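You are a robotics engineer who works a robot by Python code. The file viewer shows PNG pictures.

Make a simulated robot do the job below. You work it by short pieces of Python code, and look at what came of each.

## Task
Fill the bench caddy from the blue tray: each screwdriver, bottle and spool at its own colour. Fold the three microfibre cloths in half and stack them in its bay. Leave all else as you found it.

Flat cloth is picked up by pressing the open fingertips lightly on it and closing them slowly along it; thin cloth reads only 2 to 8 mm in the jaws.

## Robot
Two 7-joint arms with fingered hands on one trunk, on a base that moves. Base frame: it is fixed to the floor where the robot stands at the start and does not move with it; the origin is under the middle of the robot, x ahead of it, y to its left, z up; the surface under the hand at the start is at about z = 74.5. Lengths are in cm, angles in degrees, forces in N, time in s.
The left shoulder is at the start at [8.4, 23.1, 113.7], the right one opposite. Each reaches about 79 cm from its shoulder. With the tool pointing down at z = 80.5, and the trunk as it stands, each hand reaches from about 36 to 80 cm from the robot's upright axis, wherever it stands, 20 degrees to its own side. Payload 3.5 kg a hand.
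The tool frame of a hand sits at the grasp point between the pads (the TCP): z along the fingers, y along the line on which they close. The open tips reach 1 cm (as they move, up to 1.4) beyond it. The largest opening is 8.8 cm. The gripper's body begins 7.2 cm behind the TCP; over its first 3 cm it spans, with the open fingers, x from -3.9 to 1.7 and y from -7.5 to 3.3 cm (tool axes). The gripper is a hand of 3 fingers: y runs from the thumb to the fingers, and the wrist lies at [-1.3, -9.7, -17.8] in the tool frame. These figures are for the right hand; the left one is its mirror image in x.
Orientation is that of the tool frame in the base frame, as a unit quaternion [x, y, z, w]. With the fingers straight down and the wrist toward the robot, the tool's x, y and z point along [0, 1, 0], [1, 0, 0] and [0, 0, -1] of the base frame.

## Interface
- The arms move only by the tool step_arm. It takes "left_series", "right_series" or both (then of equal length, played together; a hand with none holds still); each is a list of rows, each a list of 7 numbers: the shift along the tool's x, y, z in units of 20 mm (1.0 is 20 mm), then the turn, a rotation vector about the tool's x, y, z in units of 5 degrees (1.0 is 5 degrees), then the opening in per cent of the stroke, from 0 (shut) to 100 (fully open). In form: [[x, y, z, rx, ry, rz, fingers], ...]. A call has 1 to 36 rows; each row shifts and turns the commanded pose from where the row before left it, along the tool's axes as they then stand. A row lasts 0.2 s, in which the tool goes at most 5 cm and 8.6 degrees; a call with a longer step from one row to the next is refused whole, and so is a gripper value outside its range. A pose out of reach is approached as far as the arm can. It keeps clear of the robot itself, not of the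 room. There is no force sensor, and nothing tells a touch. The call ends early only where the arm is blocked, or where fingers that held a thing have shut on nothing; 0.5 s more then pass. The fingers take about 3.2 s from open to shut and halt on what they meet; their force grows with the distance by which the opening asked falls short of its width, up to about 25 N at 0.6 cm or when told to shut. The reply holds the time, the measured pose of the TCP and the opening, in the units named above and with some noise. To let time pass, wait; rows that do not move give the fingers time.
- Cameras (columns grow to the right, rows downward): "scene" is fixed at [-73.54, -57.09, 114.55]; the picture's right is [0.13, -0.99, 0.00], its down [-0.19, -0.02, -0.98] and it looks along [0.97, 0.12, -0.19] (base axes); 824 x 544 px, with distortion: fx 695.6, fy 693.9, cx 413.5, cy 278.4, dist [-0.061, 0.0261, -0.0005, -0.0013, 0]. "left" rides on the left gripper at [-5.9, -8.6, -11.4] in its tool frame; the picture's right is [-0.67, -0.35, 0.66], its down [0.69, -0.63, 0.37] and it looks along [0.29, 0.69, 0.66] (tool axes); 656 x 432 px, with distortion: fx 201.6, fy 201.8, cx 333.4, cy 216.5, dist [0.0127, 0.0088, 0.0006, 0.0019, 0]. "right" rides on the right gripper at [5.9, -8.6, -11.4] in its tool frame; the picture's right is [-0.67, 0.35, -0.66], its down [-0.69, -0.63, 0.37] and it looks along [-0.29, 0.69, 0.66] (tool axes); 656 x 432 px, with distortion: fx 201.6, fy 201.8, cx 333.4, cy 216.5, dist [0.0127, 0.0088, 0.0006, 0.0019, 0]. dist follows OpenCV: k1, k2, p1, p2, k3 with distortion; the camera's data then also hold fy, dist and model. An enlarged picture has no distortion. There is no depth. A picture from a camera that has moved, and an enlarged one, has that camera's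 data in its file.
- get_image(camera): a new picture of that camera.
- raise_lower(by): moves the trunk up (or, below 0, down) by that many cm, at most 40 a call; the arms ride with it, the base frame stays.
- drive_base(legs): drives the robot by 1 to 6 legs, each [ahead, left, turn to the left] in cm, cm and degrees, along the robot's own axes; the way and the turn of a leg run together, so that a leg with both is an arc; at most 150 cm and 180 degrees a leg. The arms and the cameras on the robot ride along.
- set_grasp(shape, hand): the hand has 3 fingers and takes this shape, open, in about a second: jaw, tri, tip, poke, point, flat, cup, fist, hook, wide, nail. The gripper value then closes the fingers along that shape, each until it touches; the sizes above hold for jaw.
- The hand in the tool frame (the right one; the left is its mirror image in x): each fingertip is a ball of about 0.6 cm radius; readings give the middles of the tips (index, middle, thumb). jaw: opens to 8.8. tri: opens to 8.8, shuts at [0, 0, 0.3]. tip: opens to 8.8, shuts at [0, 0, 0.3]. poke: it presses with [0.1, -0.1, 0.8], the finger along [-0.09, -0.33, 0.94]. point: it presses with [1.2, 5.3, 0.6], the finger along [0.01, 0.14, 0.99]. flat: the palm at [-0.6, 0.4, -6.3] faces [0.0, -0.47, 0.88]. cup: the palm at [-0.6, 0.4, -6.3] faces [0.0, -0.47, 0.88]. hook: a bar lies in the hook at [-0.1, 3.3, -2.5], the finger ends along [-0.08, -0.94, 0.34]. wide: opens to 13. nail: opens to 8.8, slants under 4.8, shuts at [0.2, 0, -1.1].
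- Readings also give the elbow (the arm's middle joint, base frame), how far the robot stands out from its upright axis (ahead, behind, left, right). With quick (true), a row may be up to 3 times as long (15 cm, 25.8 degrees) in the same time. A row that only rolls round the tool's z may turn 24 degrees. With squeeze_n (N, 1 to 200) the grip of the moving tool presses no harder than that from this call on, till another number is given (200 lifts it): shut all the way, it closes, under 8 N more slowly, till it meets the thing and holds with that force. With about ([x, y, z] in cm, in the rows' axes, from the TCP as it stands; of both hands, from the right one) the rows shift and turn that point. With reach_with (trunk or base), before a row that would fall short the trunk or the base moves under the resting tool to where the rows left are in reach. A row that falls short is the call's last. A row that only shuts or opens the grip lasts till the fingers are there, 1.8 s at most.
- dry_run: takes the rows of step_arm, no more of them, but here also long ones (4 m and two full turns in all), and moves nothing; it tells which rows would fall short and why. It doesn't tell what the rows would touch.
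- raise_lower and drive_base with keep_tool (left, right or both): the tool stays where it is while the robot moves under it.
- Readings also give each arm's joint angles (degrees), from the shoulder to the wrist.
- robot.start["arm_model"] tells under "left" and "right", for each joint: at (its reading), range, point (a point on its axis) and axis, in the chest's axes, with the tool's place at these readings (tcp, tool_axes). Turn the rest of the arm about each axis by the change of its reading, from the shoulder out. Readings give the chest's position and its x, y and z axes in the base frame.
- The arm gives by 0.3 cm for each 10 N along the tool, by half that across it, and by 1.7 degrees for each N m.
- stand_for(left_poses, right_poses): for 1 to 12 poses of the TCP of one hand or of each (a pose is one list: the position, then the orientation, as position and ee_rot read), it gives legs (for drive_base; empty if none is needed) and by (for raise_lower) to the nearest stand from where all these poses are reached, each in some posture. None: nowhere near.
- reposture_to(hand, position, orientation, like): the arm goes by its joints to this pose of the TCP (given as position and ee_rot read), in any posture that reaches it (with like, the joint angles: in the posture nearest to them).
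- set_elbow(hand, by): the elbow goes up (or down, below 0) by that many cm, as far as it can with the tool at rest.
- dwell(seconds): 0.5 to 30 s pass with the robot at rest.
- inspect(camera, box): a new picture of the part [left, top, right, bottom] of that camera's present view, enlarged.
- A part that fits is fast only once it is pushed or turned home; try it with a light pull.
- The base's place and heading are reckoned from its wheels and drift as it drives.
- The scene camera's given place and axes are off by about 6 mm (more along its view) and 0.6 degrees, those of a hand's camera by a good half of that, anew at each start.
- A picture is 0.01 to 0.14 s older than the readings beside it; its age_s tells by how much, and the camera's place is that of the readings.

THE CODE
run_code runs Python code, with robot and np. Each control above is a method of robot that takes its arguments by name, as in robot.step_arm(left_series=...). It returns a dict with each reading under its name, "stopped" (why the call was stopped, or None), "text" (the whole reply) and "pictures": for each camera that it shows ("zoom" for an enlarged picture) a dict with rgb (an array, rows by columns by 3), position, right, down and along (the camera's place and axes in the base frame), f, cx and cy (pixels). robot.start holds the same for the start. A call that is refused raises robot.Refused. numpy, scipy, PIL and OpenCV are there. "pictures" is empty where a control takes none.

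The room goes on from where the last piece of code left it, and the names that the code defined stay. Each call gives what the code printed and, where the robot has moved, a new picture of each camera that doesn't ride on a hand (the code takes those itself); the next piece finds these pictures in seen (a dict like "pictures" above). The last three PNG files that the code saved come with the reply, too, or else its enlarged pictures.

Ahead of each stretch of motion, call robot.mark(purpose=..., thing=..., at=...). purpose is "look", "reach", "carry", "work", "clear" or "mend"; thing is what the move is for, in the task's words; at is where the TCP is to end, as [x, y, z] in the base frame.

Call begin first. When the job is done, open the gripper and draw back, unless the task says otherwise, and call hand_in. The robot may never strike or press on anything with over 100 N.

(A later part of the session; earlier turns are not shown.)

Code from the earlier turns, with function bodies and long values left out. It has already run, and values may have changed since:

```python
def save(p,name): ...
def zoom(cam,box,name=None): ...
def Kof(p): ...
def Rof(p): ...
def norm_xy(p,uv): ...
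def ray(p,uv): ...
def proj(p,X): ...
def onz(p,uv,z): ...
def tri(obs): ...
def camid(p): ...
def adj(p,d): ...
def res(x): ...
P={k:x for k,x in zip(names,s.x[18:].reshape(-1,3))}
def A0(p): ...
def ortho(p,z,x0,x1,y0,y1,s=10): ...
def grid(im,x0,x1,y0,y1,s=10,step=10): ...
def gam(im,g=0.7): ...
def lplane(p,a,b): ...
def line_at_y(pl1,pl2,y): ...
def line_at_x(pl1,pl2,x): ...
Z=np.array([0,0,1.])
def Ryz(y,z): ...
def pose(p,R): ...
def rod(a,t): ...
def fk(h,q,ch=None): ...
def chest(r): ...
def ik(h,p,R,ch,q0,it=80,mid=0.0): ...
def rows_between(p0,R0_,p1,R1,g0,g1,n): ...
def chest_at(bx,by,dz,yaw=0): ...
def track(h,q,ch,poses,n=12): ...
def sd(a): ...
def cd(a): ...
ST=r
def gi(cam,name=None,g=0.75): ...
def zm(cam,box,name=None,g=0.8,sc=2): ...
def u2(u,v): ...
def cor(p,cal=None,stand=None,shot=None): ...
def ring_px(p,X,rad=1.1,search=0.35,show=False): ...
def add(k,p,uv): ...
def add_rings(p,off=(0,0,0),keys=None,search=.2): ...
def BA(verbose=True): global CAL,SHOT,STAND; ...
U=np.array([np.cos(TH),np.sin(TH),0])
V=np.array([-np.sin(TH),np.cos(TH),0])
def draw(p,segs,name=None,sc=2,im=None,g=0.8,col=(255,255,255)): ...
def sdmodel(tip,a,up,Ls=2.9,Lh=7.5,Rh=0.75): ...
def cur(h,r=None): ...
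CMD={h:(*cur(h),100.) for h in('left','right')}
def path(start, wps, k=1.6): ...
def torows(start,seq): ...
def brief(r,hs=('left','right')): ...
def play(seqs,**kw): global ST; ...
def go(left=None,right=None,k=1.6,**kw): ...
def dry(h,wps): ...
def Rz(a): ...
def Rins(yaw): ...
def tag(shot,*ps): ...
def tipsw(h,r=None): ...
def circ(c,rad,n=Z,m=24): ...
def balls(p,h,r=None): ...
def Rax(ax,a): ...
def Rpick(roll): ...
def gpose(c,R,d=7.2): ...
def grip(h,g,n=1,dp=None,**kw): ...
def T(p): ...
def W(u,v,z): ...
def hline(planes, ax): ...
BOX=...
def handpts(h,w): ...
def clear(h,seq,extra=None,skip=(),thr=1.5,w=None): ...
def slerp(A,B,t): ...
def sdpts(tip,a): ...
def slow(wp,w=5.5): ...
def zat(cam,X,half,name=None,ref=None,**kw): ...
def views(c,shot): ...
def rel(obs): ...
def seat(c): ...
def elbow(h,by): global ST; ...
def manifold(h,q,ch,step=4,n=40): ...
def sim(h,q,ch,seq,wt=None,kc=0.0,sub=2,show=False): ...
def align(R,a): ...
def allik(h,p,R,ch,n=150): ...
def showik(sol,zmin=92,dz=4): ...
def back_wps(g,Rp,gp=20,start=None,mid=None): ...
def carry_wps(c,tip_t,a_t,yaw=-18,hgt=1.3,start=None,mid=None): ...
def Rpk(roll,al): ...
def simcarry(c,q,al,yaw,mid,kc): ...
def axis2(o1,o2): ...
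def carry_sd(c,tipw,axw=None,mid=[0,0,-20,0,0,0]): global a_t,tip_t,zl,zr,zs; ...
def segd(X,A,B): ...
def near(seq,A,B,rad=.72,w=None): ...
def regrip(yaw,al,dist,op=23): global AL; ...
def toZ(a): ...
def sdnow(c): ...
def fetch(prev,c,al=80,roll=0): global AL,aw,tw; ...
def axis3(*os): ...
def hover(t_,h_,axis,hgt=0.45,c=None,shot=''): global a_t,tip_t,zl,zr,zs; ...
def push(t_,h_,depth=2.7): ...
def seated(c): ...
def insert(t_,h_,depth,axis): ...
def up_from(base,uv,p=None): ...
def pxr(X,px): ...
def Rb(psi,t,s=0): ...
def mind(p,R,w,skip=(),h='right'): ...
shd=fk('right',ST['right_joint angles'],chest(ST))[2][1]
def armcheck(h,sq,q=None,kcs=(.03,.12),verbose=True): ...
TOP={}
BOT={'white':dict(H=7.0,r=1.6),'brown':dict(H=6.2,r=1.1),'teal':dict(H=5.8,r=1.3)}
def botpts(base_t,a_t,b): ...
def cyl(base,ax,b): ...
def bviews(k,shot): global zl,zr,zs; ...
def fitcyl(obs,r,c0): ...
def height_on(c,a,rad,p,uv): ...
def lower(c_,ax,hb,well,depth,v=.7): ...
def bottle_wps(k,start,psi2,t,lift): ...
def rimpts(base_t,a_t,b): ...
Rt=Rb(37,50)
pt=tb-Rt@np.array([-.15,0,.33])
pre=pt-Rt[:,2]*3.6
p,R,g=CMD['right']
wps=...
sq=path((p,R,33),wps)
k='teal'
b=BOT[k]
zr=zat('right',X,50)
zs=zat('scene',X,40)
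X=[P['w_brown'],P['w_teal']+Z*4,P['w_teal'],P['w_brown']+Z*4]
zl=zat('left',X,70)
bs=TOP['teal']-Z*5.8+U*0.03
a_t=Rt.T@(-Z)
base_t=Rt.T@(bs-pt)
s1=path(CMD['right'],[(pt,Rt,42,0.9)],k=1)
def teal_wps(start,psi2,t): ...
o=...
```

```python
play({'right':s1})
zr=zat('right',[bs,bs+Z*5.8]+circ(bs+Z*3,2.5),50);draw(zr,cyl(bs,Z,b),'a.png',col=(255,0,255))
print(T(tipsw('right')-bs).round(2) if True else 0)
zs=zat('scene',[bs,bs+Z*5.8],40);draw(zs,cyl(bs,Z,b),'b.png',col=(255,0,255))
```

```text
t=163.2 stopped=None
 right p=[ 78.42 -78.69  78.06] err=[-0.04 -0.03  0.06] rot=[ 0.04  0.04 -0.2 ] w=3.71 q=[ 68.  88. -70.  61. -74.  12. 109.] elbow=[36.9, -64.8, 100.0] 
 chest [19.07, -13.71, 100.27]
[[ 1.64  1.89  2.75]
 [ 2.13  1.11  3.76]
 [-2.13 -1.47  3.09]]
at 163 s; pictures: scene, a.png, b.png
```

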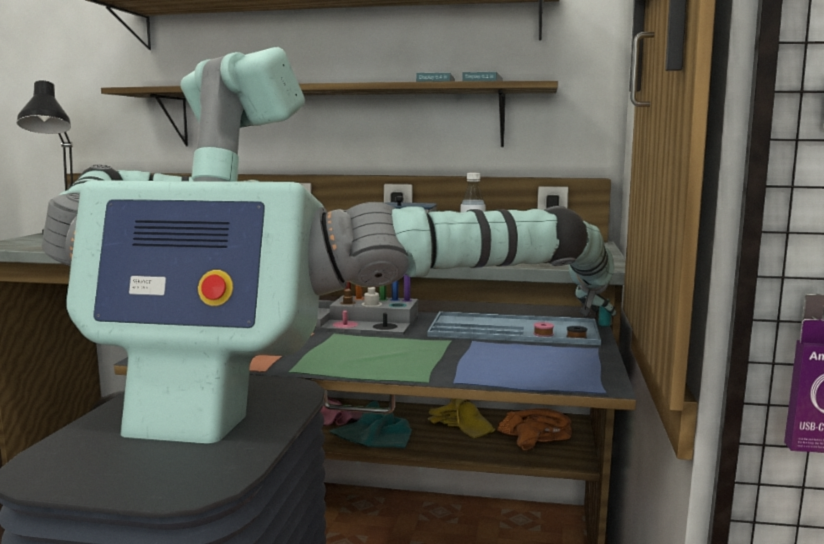

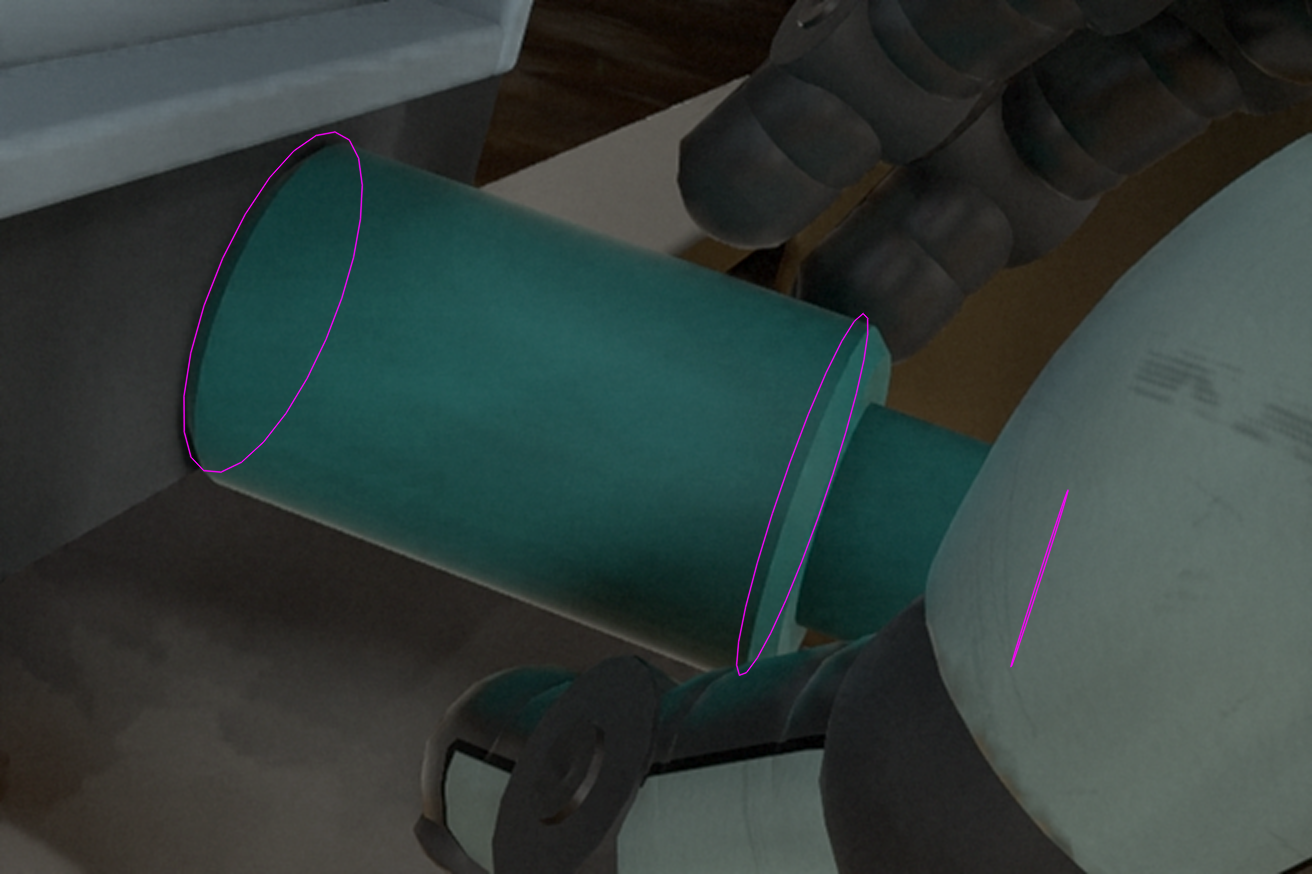

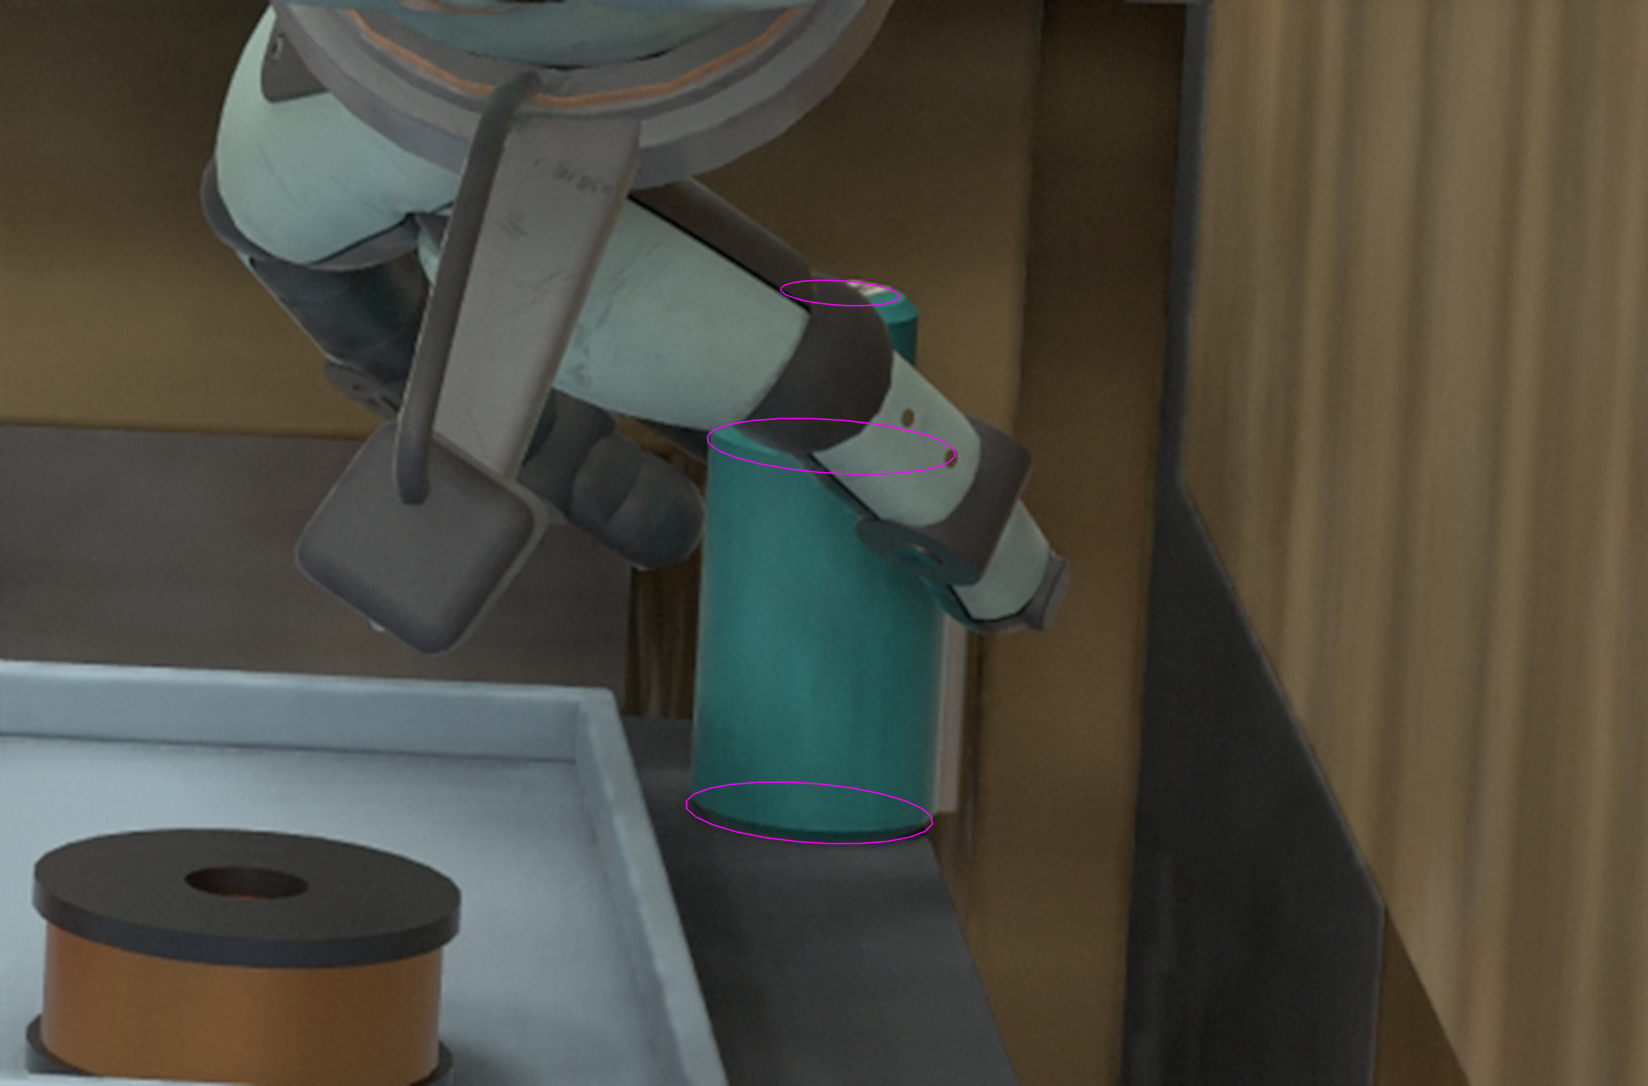

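```python
grip('right',0,squeeze_n=7)
zr=zat('right',[bs,bs+Z*5.8]+circ(bs+Z*3,2.5),50);draw(zr,cyl(bs,Z,b),'a.png',col=(255,0,255))
print(T(tipsw('right')-bs).round(2))
zs=zat('scene',[bs,bs+Z*5.8],40);draw(zs,cyl(bs,Z,b),'b.png',col=(255,0,255))
```

```text
t=164.7 stopped=None
 right p=[ 78.43 -78.67  78.07] err=[-0.03 -0.01  0.07] rot=[-0.03 -0.1  -0.22] w=2.11 q=[ 68.  88. -70.  62. -74.  12. 109.] elbow=[36.9, -64.8, 100.0] 
 chest [19.07, -13.71, 100.27]
[[ 0.95  1.37  2.62]
 [ 1.5   0.61  3.77]
 [-1.67 -0.96  3.23]]
at 165 s; pictures: scene, a.png, b.png
```

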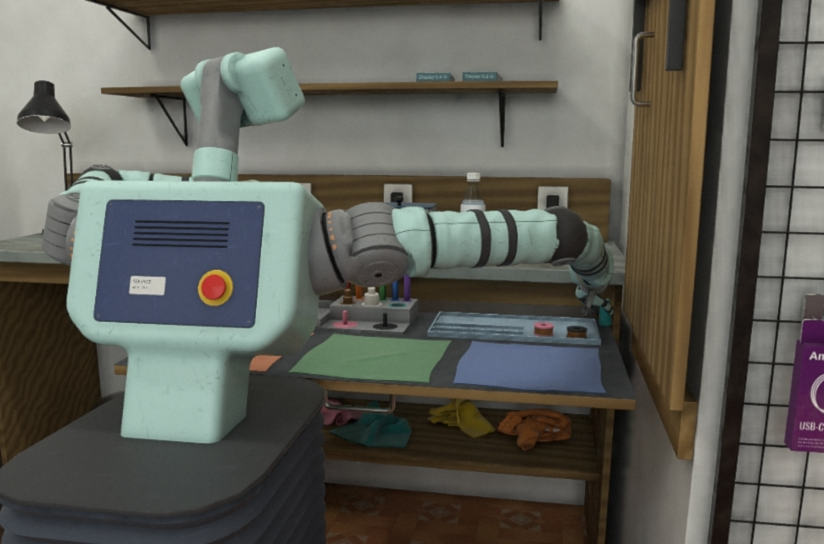

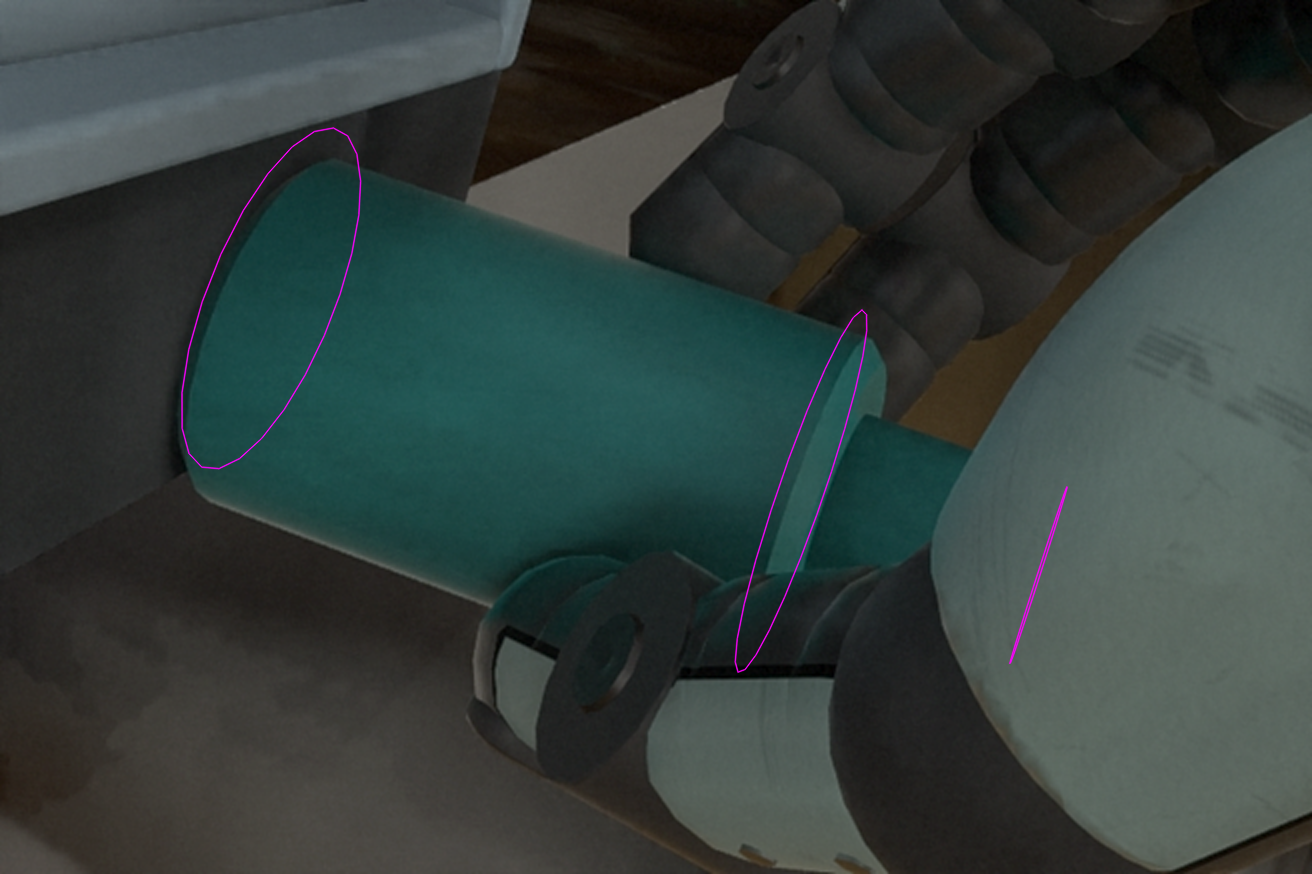

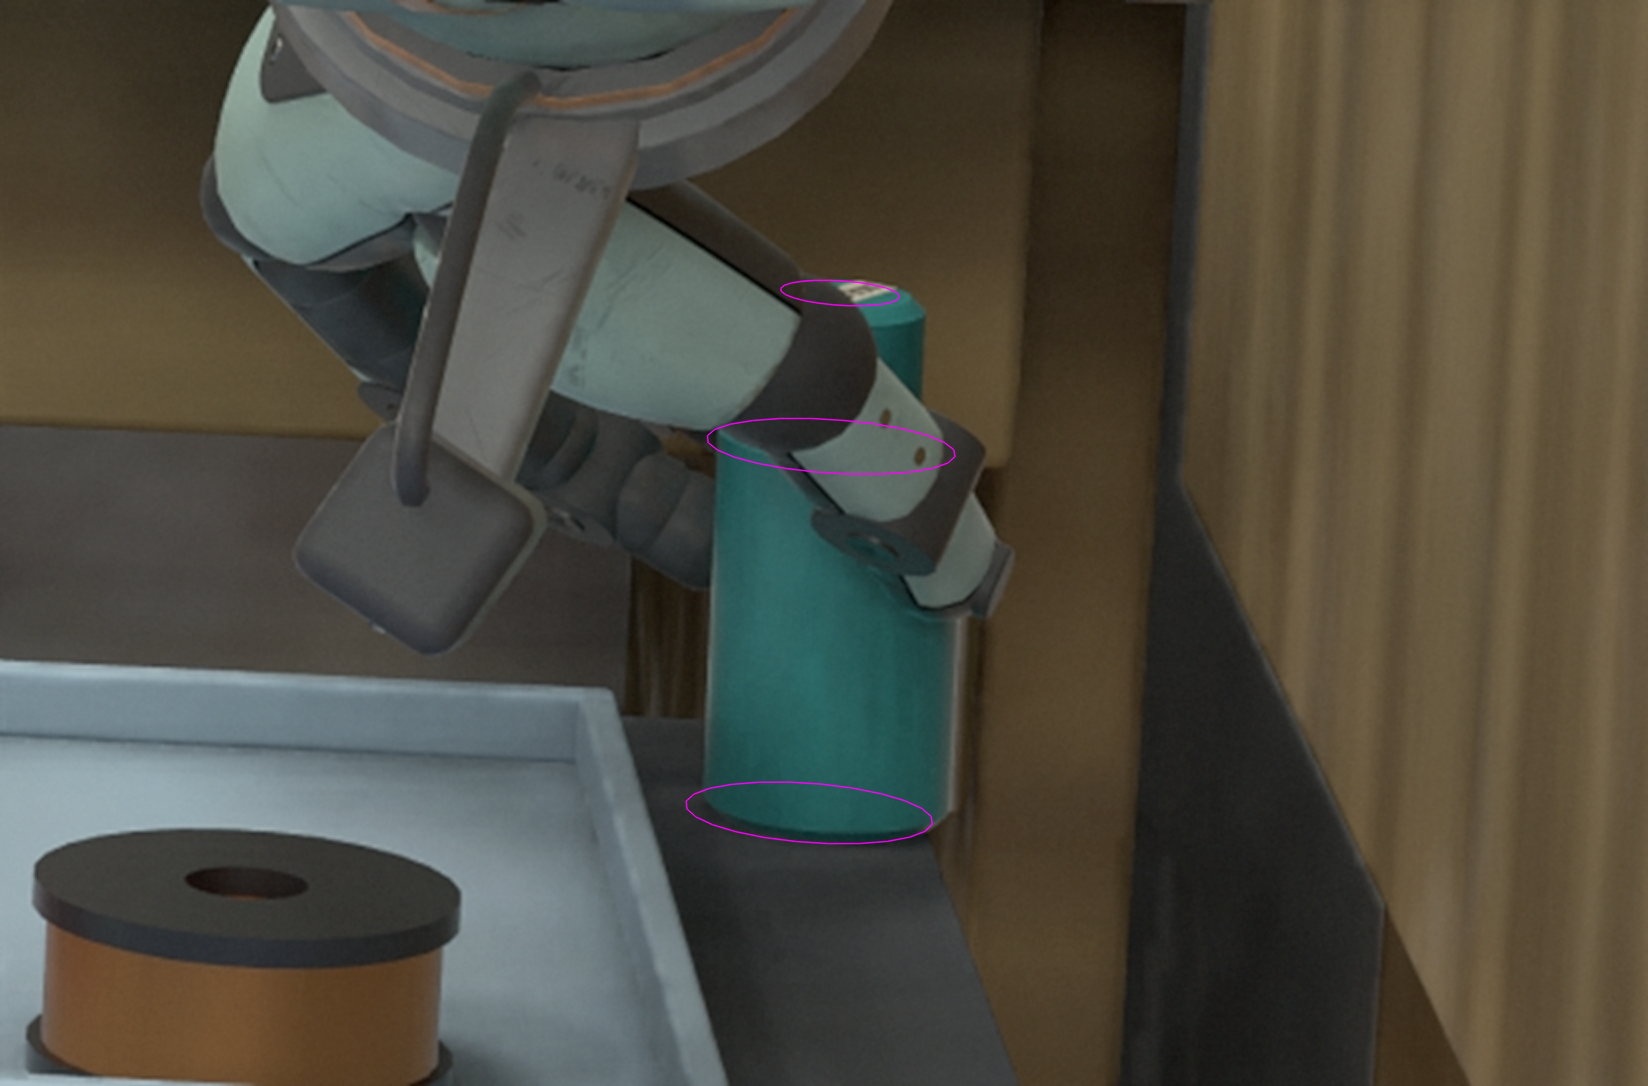

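```python
bs2=bs-V*.15-U*.08
p,R=cur('right');a_t=R.T@(-Z);base_t=R.T@(bs2-p)
s2=path(CMD['right'],teal_wps(CMD['right'],88,50))
clear('right',s2,extra=rimpts(base_t,a_t,BOT['teal']),skip=('teal',),w=2.3,thr=1.0)
robot.mark(purpose='carry',thing='teal bottle',at=list((s2[-1][0]-Z*2.7).round(1)))
play({'right':s2})
bviews('teal','t1')
```

```text
clear right 25 {'table': (0.07, 'obj1', 0), 'slab': (0.93, 'midP', 3), 'block': (0.87, 'obj0', 24), 'trayB': (0.95, 'obj8', 2), 'trayR': (0.9, 'obj8', 2)}
t=170.4 stopped=None
 right p=[ 73.72 -33.13  82.91] err=[0.02 0.04 0.03] rot=[ 0.02  0.23 -0.06] w=2.06 q=[  85.   83.  -72.  117. -132.   26.  150.] elbow=[41.0, -62.5, 102.0] 
 chest [19.1, -13.64, 100.21]
at 170 s; pictures: scene, a.png, b.png, c.png
```

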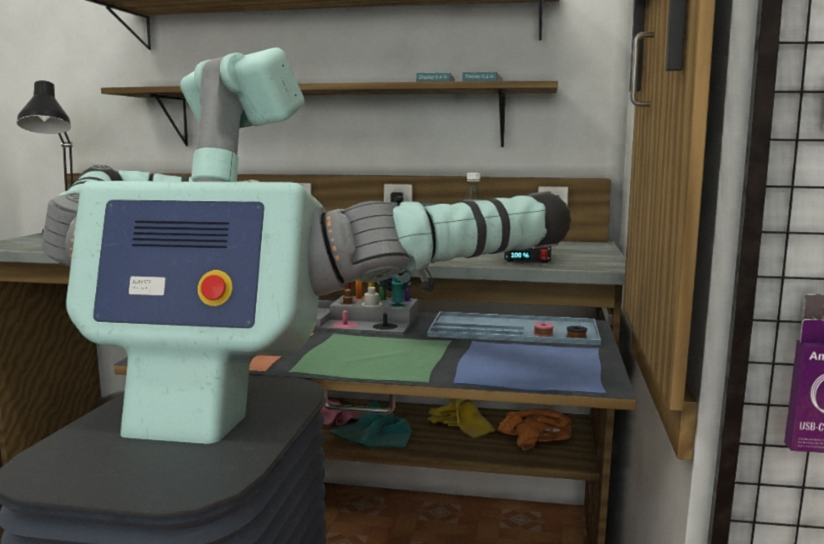

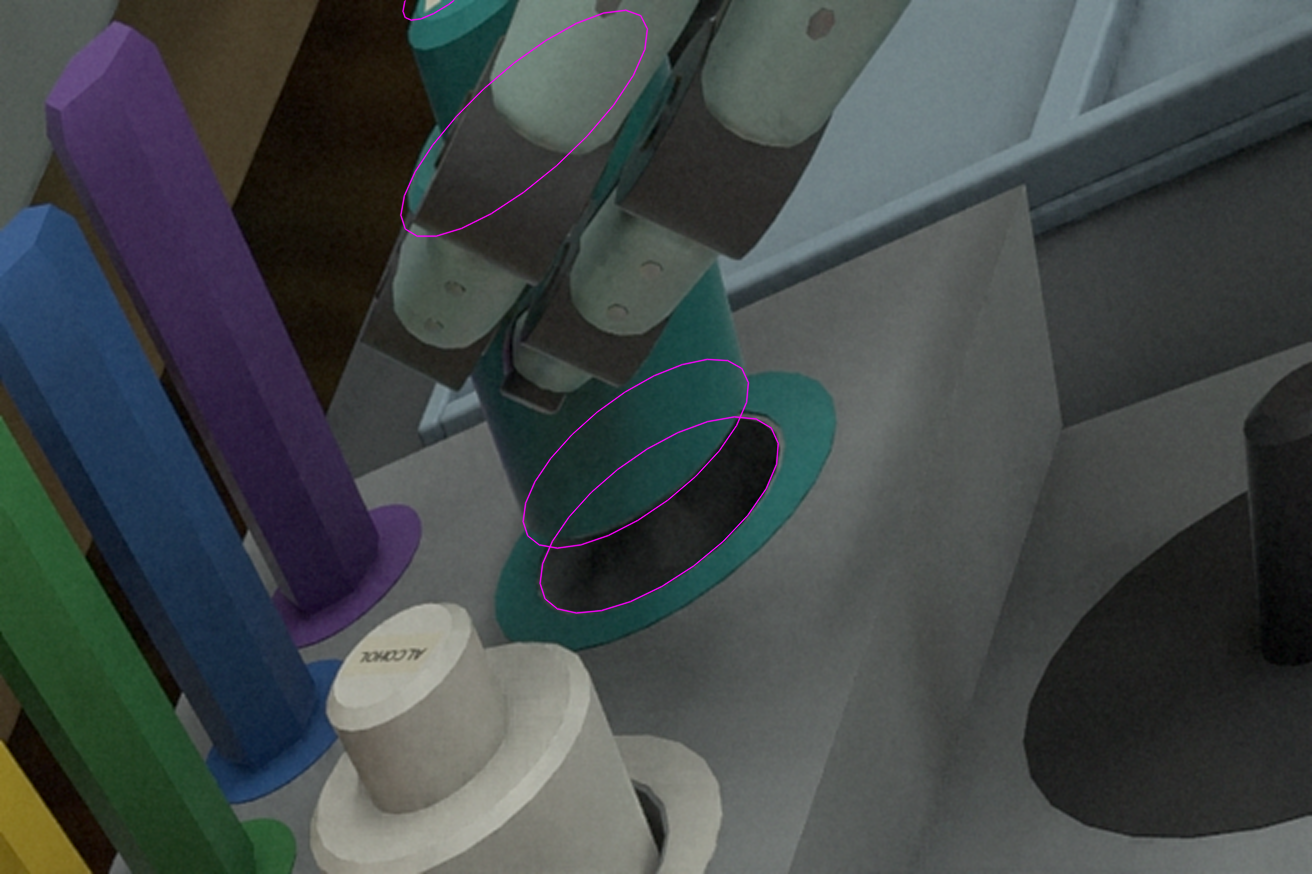

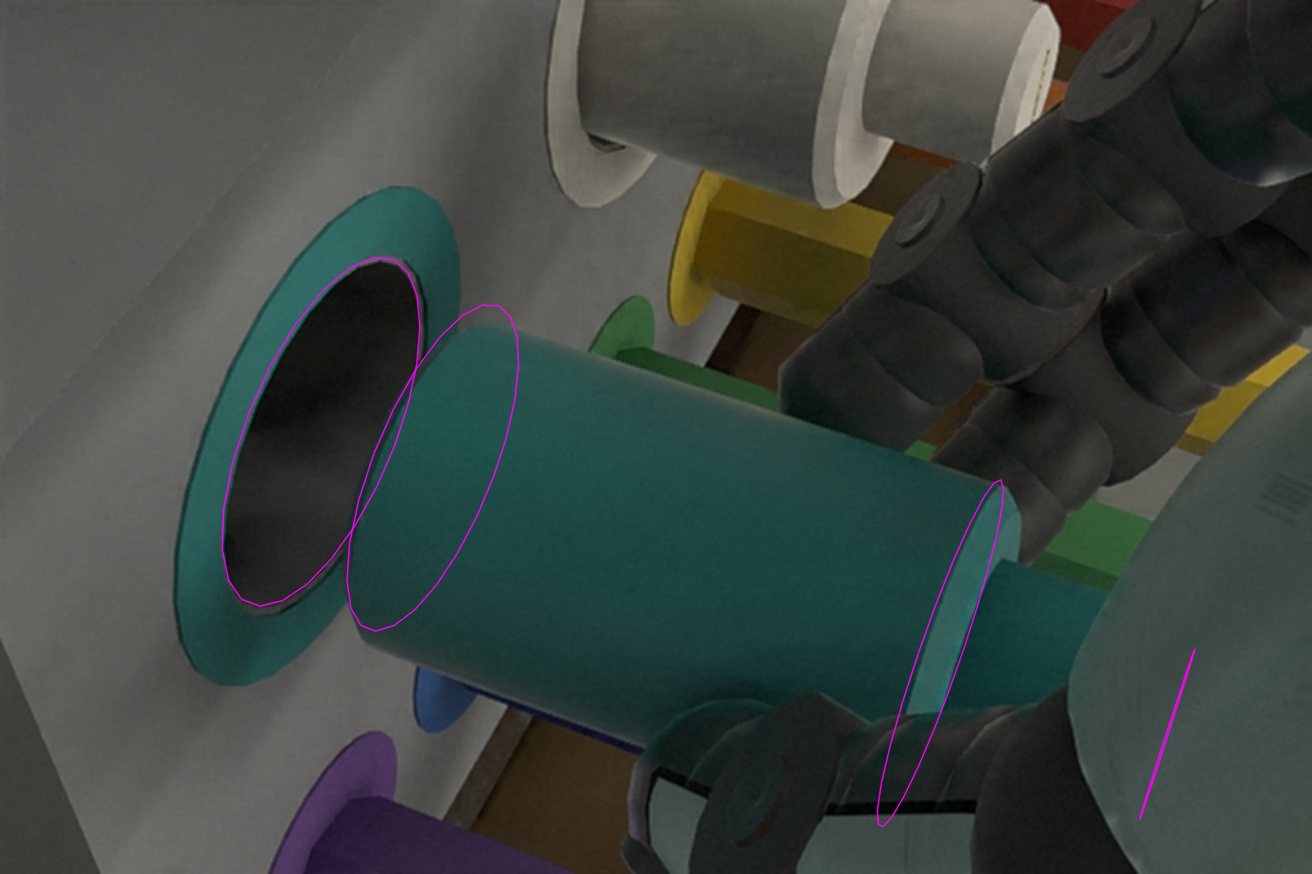

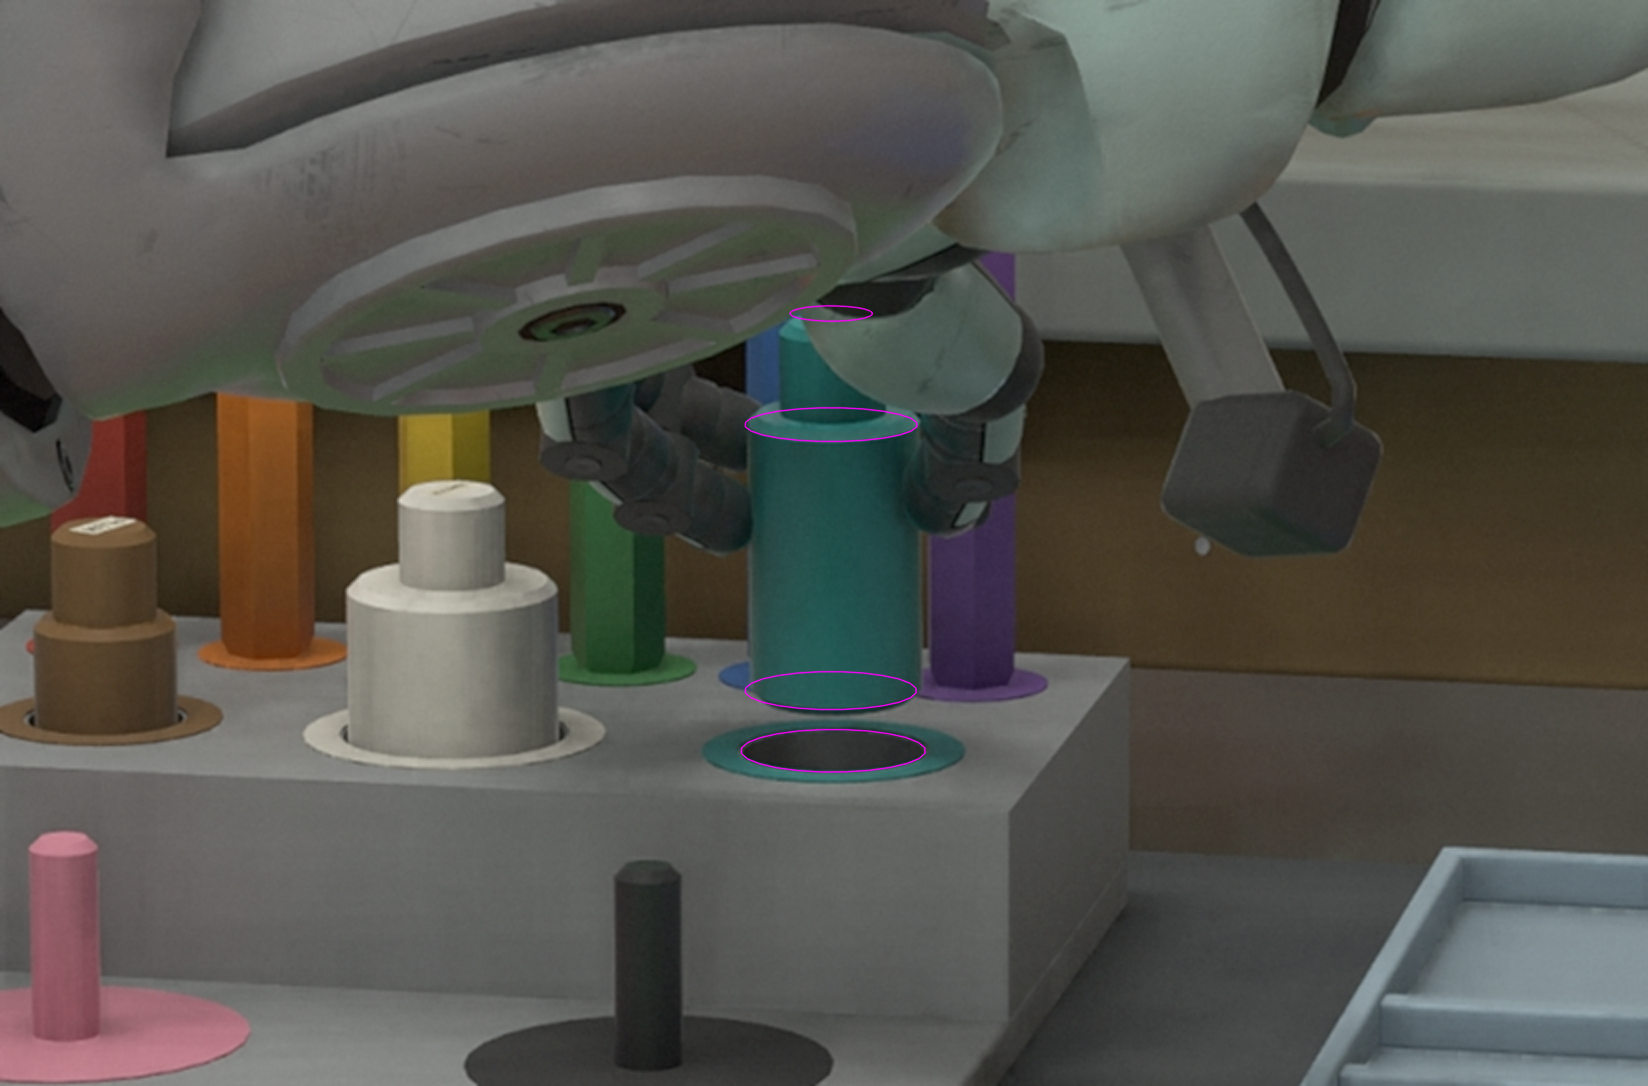

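```python
p,R,g=CMD['right'];p2=p+V*.06
go(right=[(p2-Z*.3,R,g,.35),(p2-Z*1.3,R,g,.4),(p2-Z*2.6,R,g,.7)],k=.8)
bviews('teal','t2')
```

```text
t=172.2 stopped=None
 right p=[ 73.67 -33.08  80.23] err=[-0.03  0.03 -0.05] rot=[ 0.02  0.23 -0.06] w=2.06 q=[  75.   80.  -64.  116. -135.   27.  148.] elbow=[40.9, -62.6, 98.9] 
 chest [19.13, -13.64, 100.16]
at 172 s; pictures: scene, a.png, b.png, c.png
```

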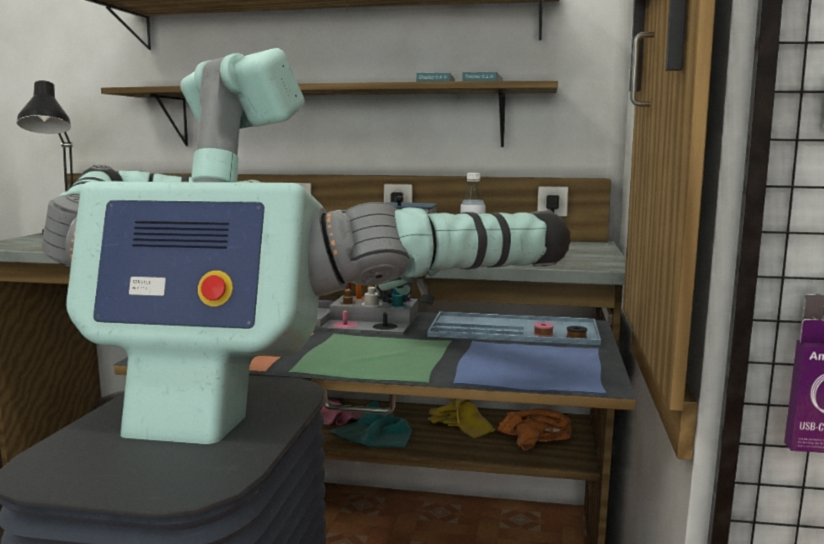

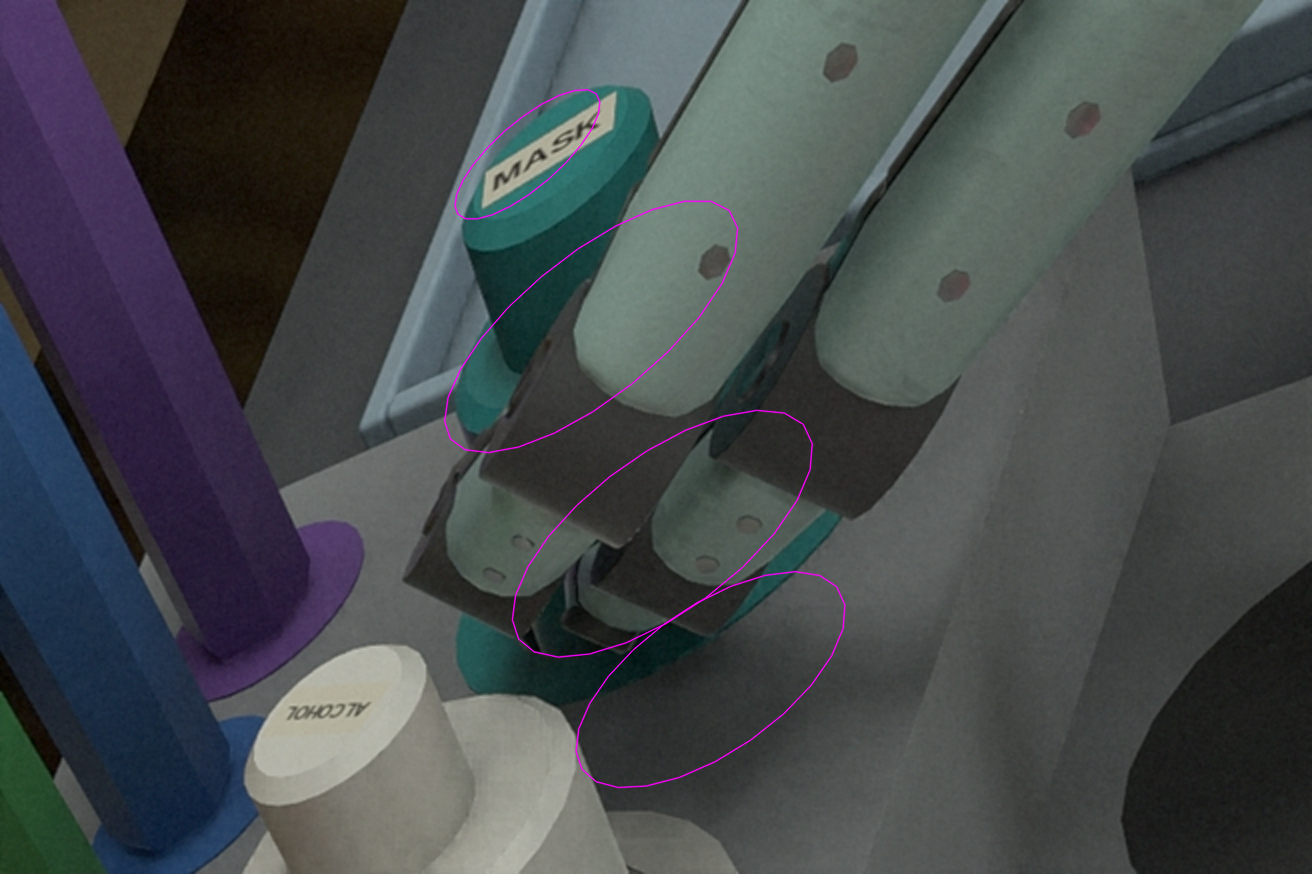

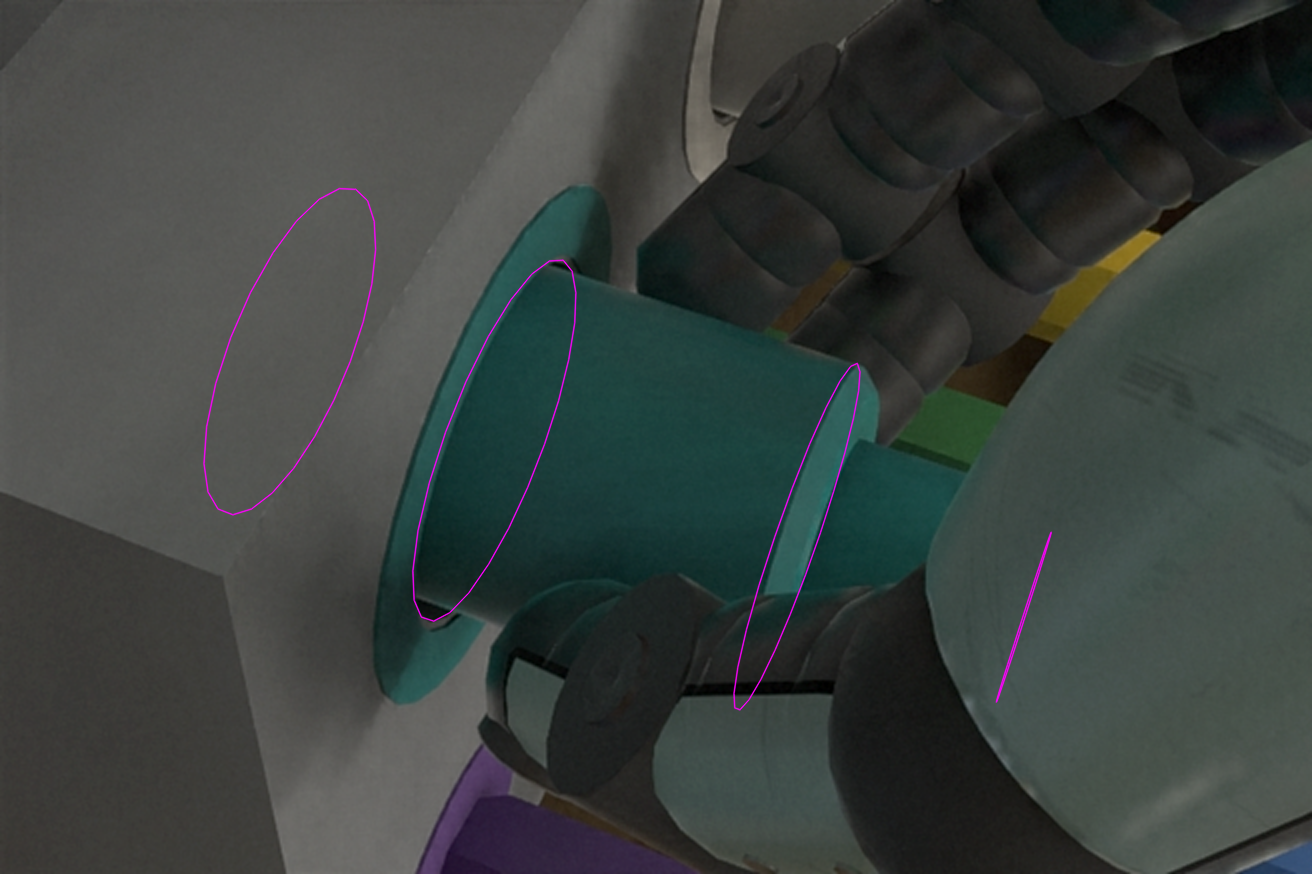

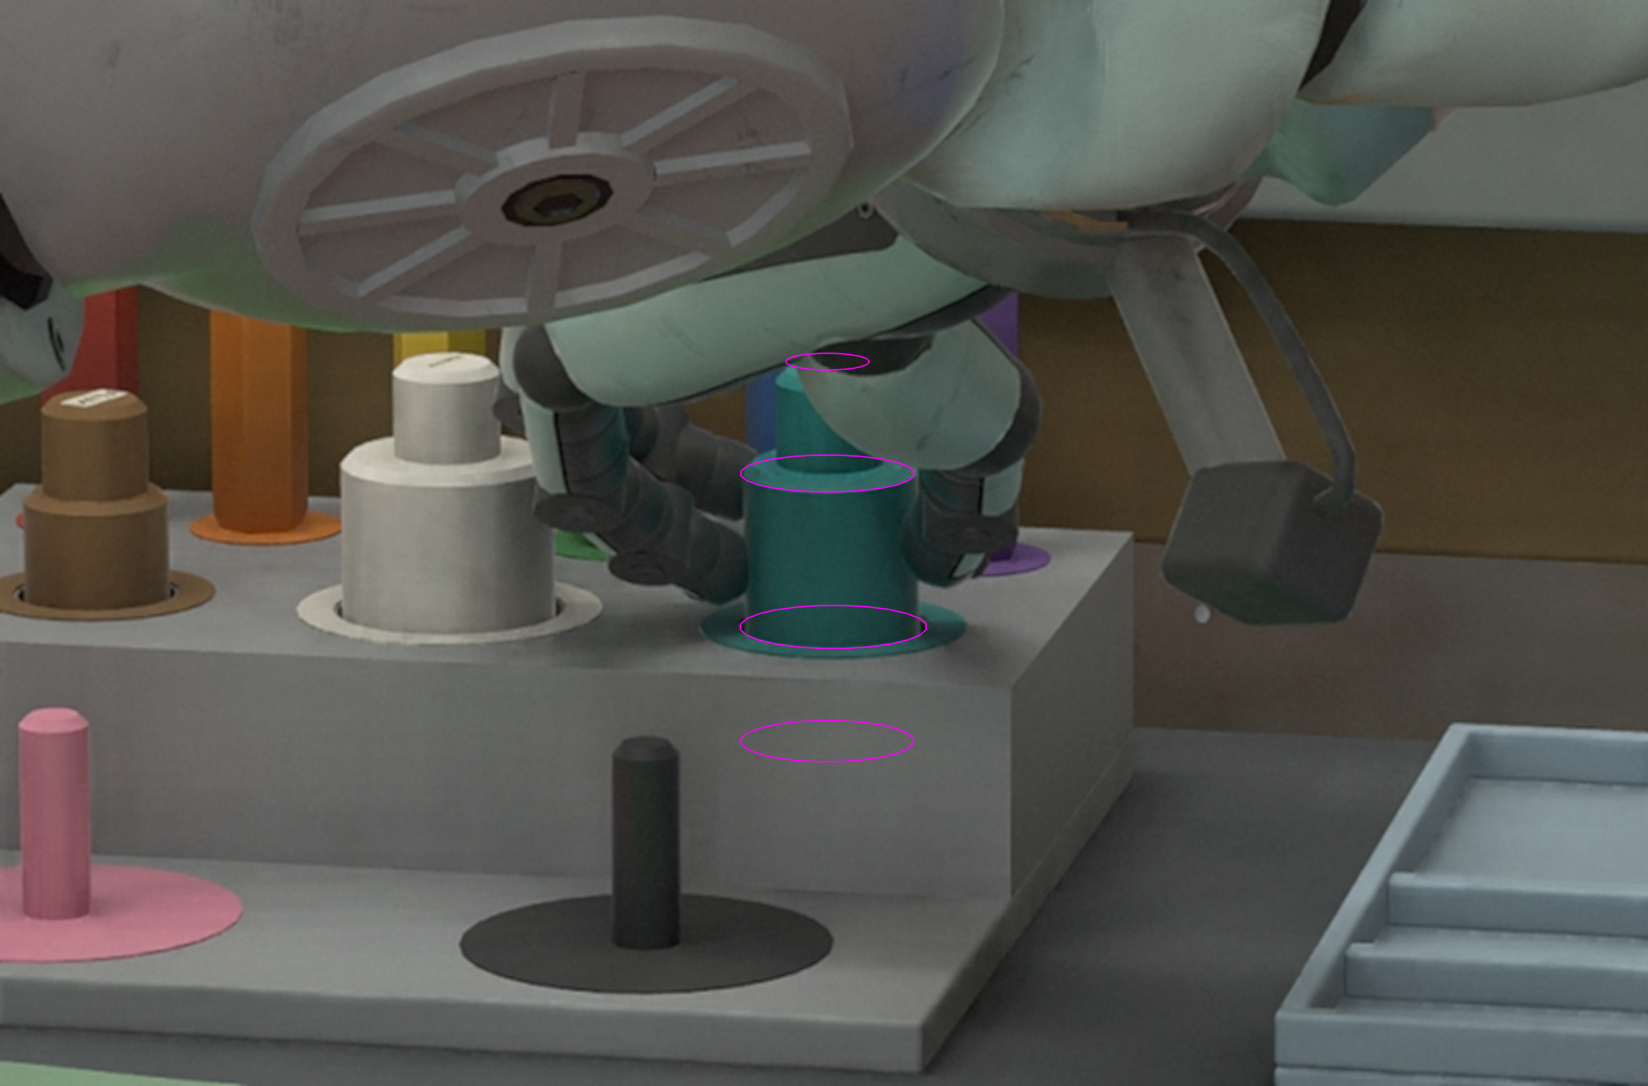

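```python
wt_=T(P['w_teal']);BOX['teal']=([wt_[0]-1.3,wt_[1]-1.3,74],[wt_[0]+1.3,wt_[1]+1.3,81.2])
BOX.pop('spools');BOX['trayF']=([65.8,-73.05,74],[66.2,-38.1,75.87]);BOX['trayfloor']=([65.8,-73.05,74],[82.6,-38.1,75.1]);BOX['plate']=([65.7,-33.1,74],[82.6,13.9,75.3])
for k in('pink','black'):
    c=T(TOP[k]);BOX['sp_'+k]=([c[0]-2.0,c[1]-2.0,74],[c[0]+2.0,c[1]+2.0,77.1])
GS=np.array([-.15,0,.33])
for k in('pink','black'):
  print(k)
  for t in (10,20,30):
    for psi in (0,20,40):
        Rs=Rb(psi,t);ps=TOP[k]-Z*.85-Rs@GS
        print('  pick',t,psi,mind(ps,Rs,5.4,skip=('sp_'+k,'trayfloor','table')+(('sp_pink',) if k=='black' else ())),np.linalg.norm(ps+Rs@[-1.3,-9.7,-17.8]-shd).round(1))
    for psi in (70,90,110):
        Rs=Rb(psi,t);ps=P['peg_'+k].copy();ps[2]=75.3+1.15+.5;ps=ps-Rs@GS
        print('  put ',t,psi,mind(ps,Rs,4.9,skip=('plate','table')),np.linalg.norm(ps+Rs@[-1.3,-9.7,-17.8]-shd).round(1))
print(P['peg_pink'],P['peg_black'])
```

```text
pink
  pick 10 0 (0.7, 'trayF', 'th') 42.3
  pick 10 20 (0.84, 'trayF', 'th') 44.2
  pick 10 40 (1.35, 'trayF', 'th') 47.1
  put  10 70 (0.25, 'bayR', 'idxD') 38.1
  put  10 90 (0.27, 'bayR', 'idxD') 41.0
  put  10 110 (0.24, 'bayR', 'mid') 44.4
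  pick 20 0 (0.69, 'trayF', 'th') 40.7
  pick 20 20 (0.83, 'trayF', 'th') 41.7
  pick 20 40 (1.35, 'trayF', 'th') 44.2
  put  20 70 (0.06, 'bayR', 'idxD') 35.6
  put  20 90 (0.1, 'bayR', 'idxD') 38.1
  put  20 110 (0.25, 'bayR', 'mid') 41.4
  pick 30 0 (0.68, 'trayF', 'th') 39.5
  pick 30 20 (0.83, 'trayF', 'th') 39.5
  pick 30 40 (1.25, 'trayF', 'thI') 41.5
  put  30 70 (-0.16, 'bayR', 'idxD') 33.5
  put  30 90 (-0.09, 'bayR', 'idxD') 35.4
  put  30 110 (0.28, 'bayR', 'mid') 38.8
black
  pick 10 0 (-0.28, 'trayF', 'th') 45.3
  pick 10 20 (-0.28, 'trayF', 'th') 47.6
  pick 10 40 (-0.05, 'trayF', 'th') 50.7
  put  10 70 (0.75, 'block', 'midD') 37.4
  put  10 90 (1.8, 'pegB', 'th') 40.6
  put  10 110 (1.62, 'pegB', 'idx') 44.0
  pick 20 0 (-0.31, 'trayF', 'th') 43.4
  pick 20 20 (-0.31, 'trayF', 'th') 44.9
  pick 20 40 (-0.06, 'trayF', 'th') 47.7
  put  20 70 (0.97, 'block', 'midD') 34.6
  put  20 90 (1.8, 'pegB', 'th') 37.6
  put  20 110 (1.62, 'pegB', 'idx') 41.3
  pick 30 0 (-0.33, 'trayF', 'th') 41.7
  pick 30 20 (-0.33, 'trayF', 'th') 42.5
  pick 30 40 (-0.07, 'trayF', 'th') 45.0
  put  30 70 (1.05, 'block', 'mid') 32.1
  put  30 90 (1.8, 'pegB', 'th') 34.9
  put  30 110 (1.62, 'pegB', 'idx') 38.8
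[ 67.93 -22.84  78.38] [ 67.54 -31.62  78.34]
at 172 s; pictures: none, as the robot has not moved
```

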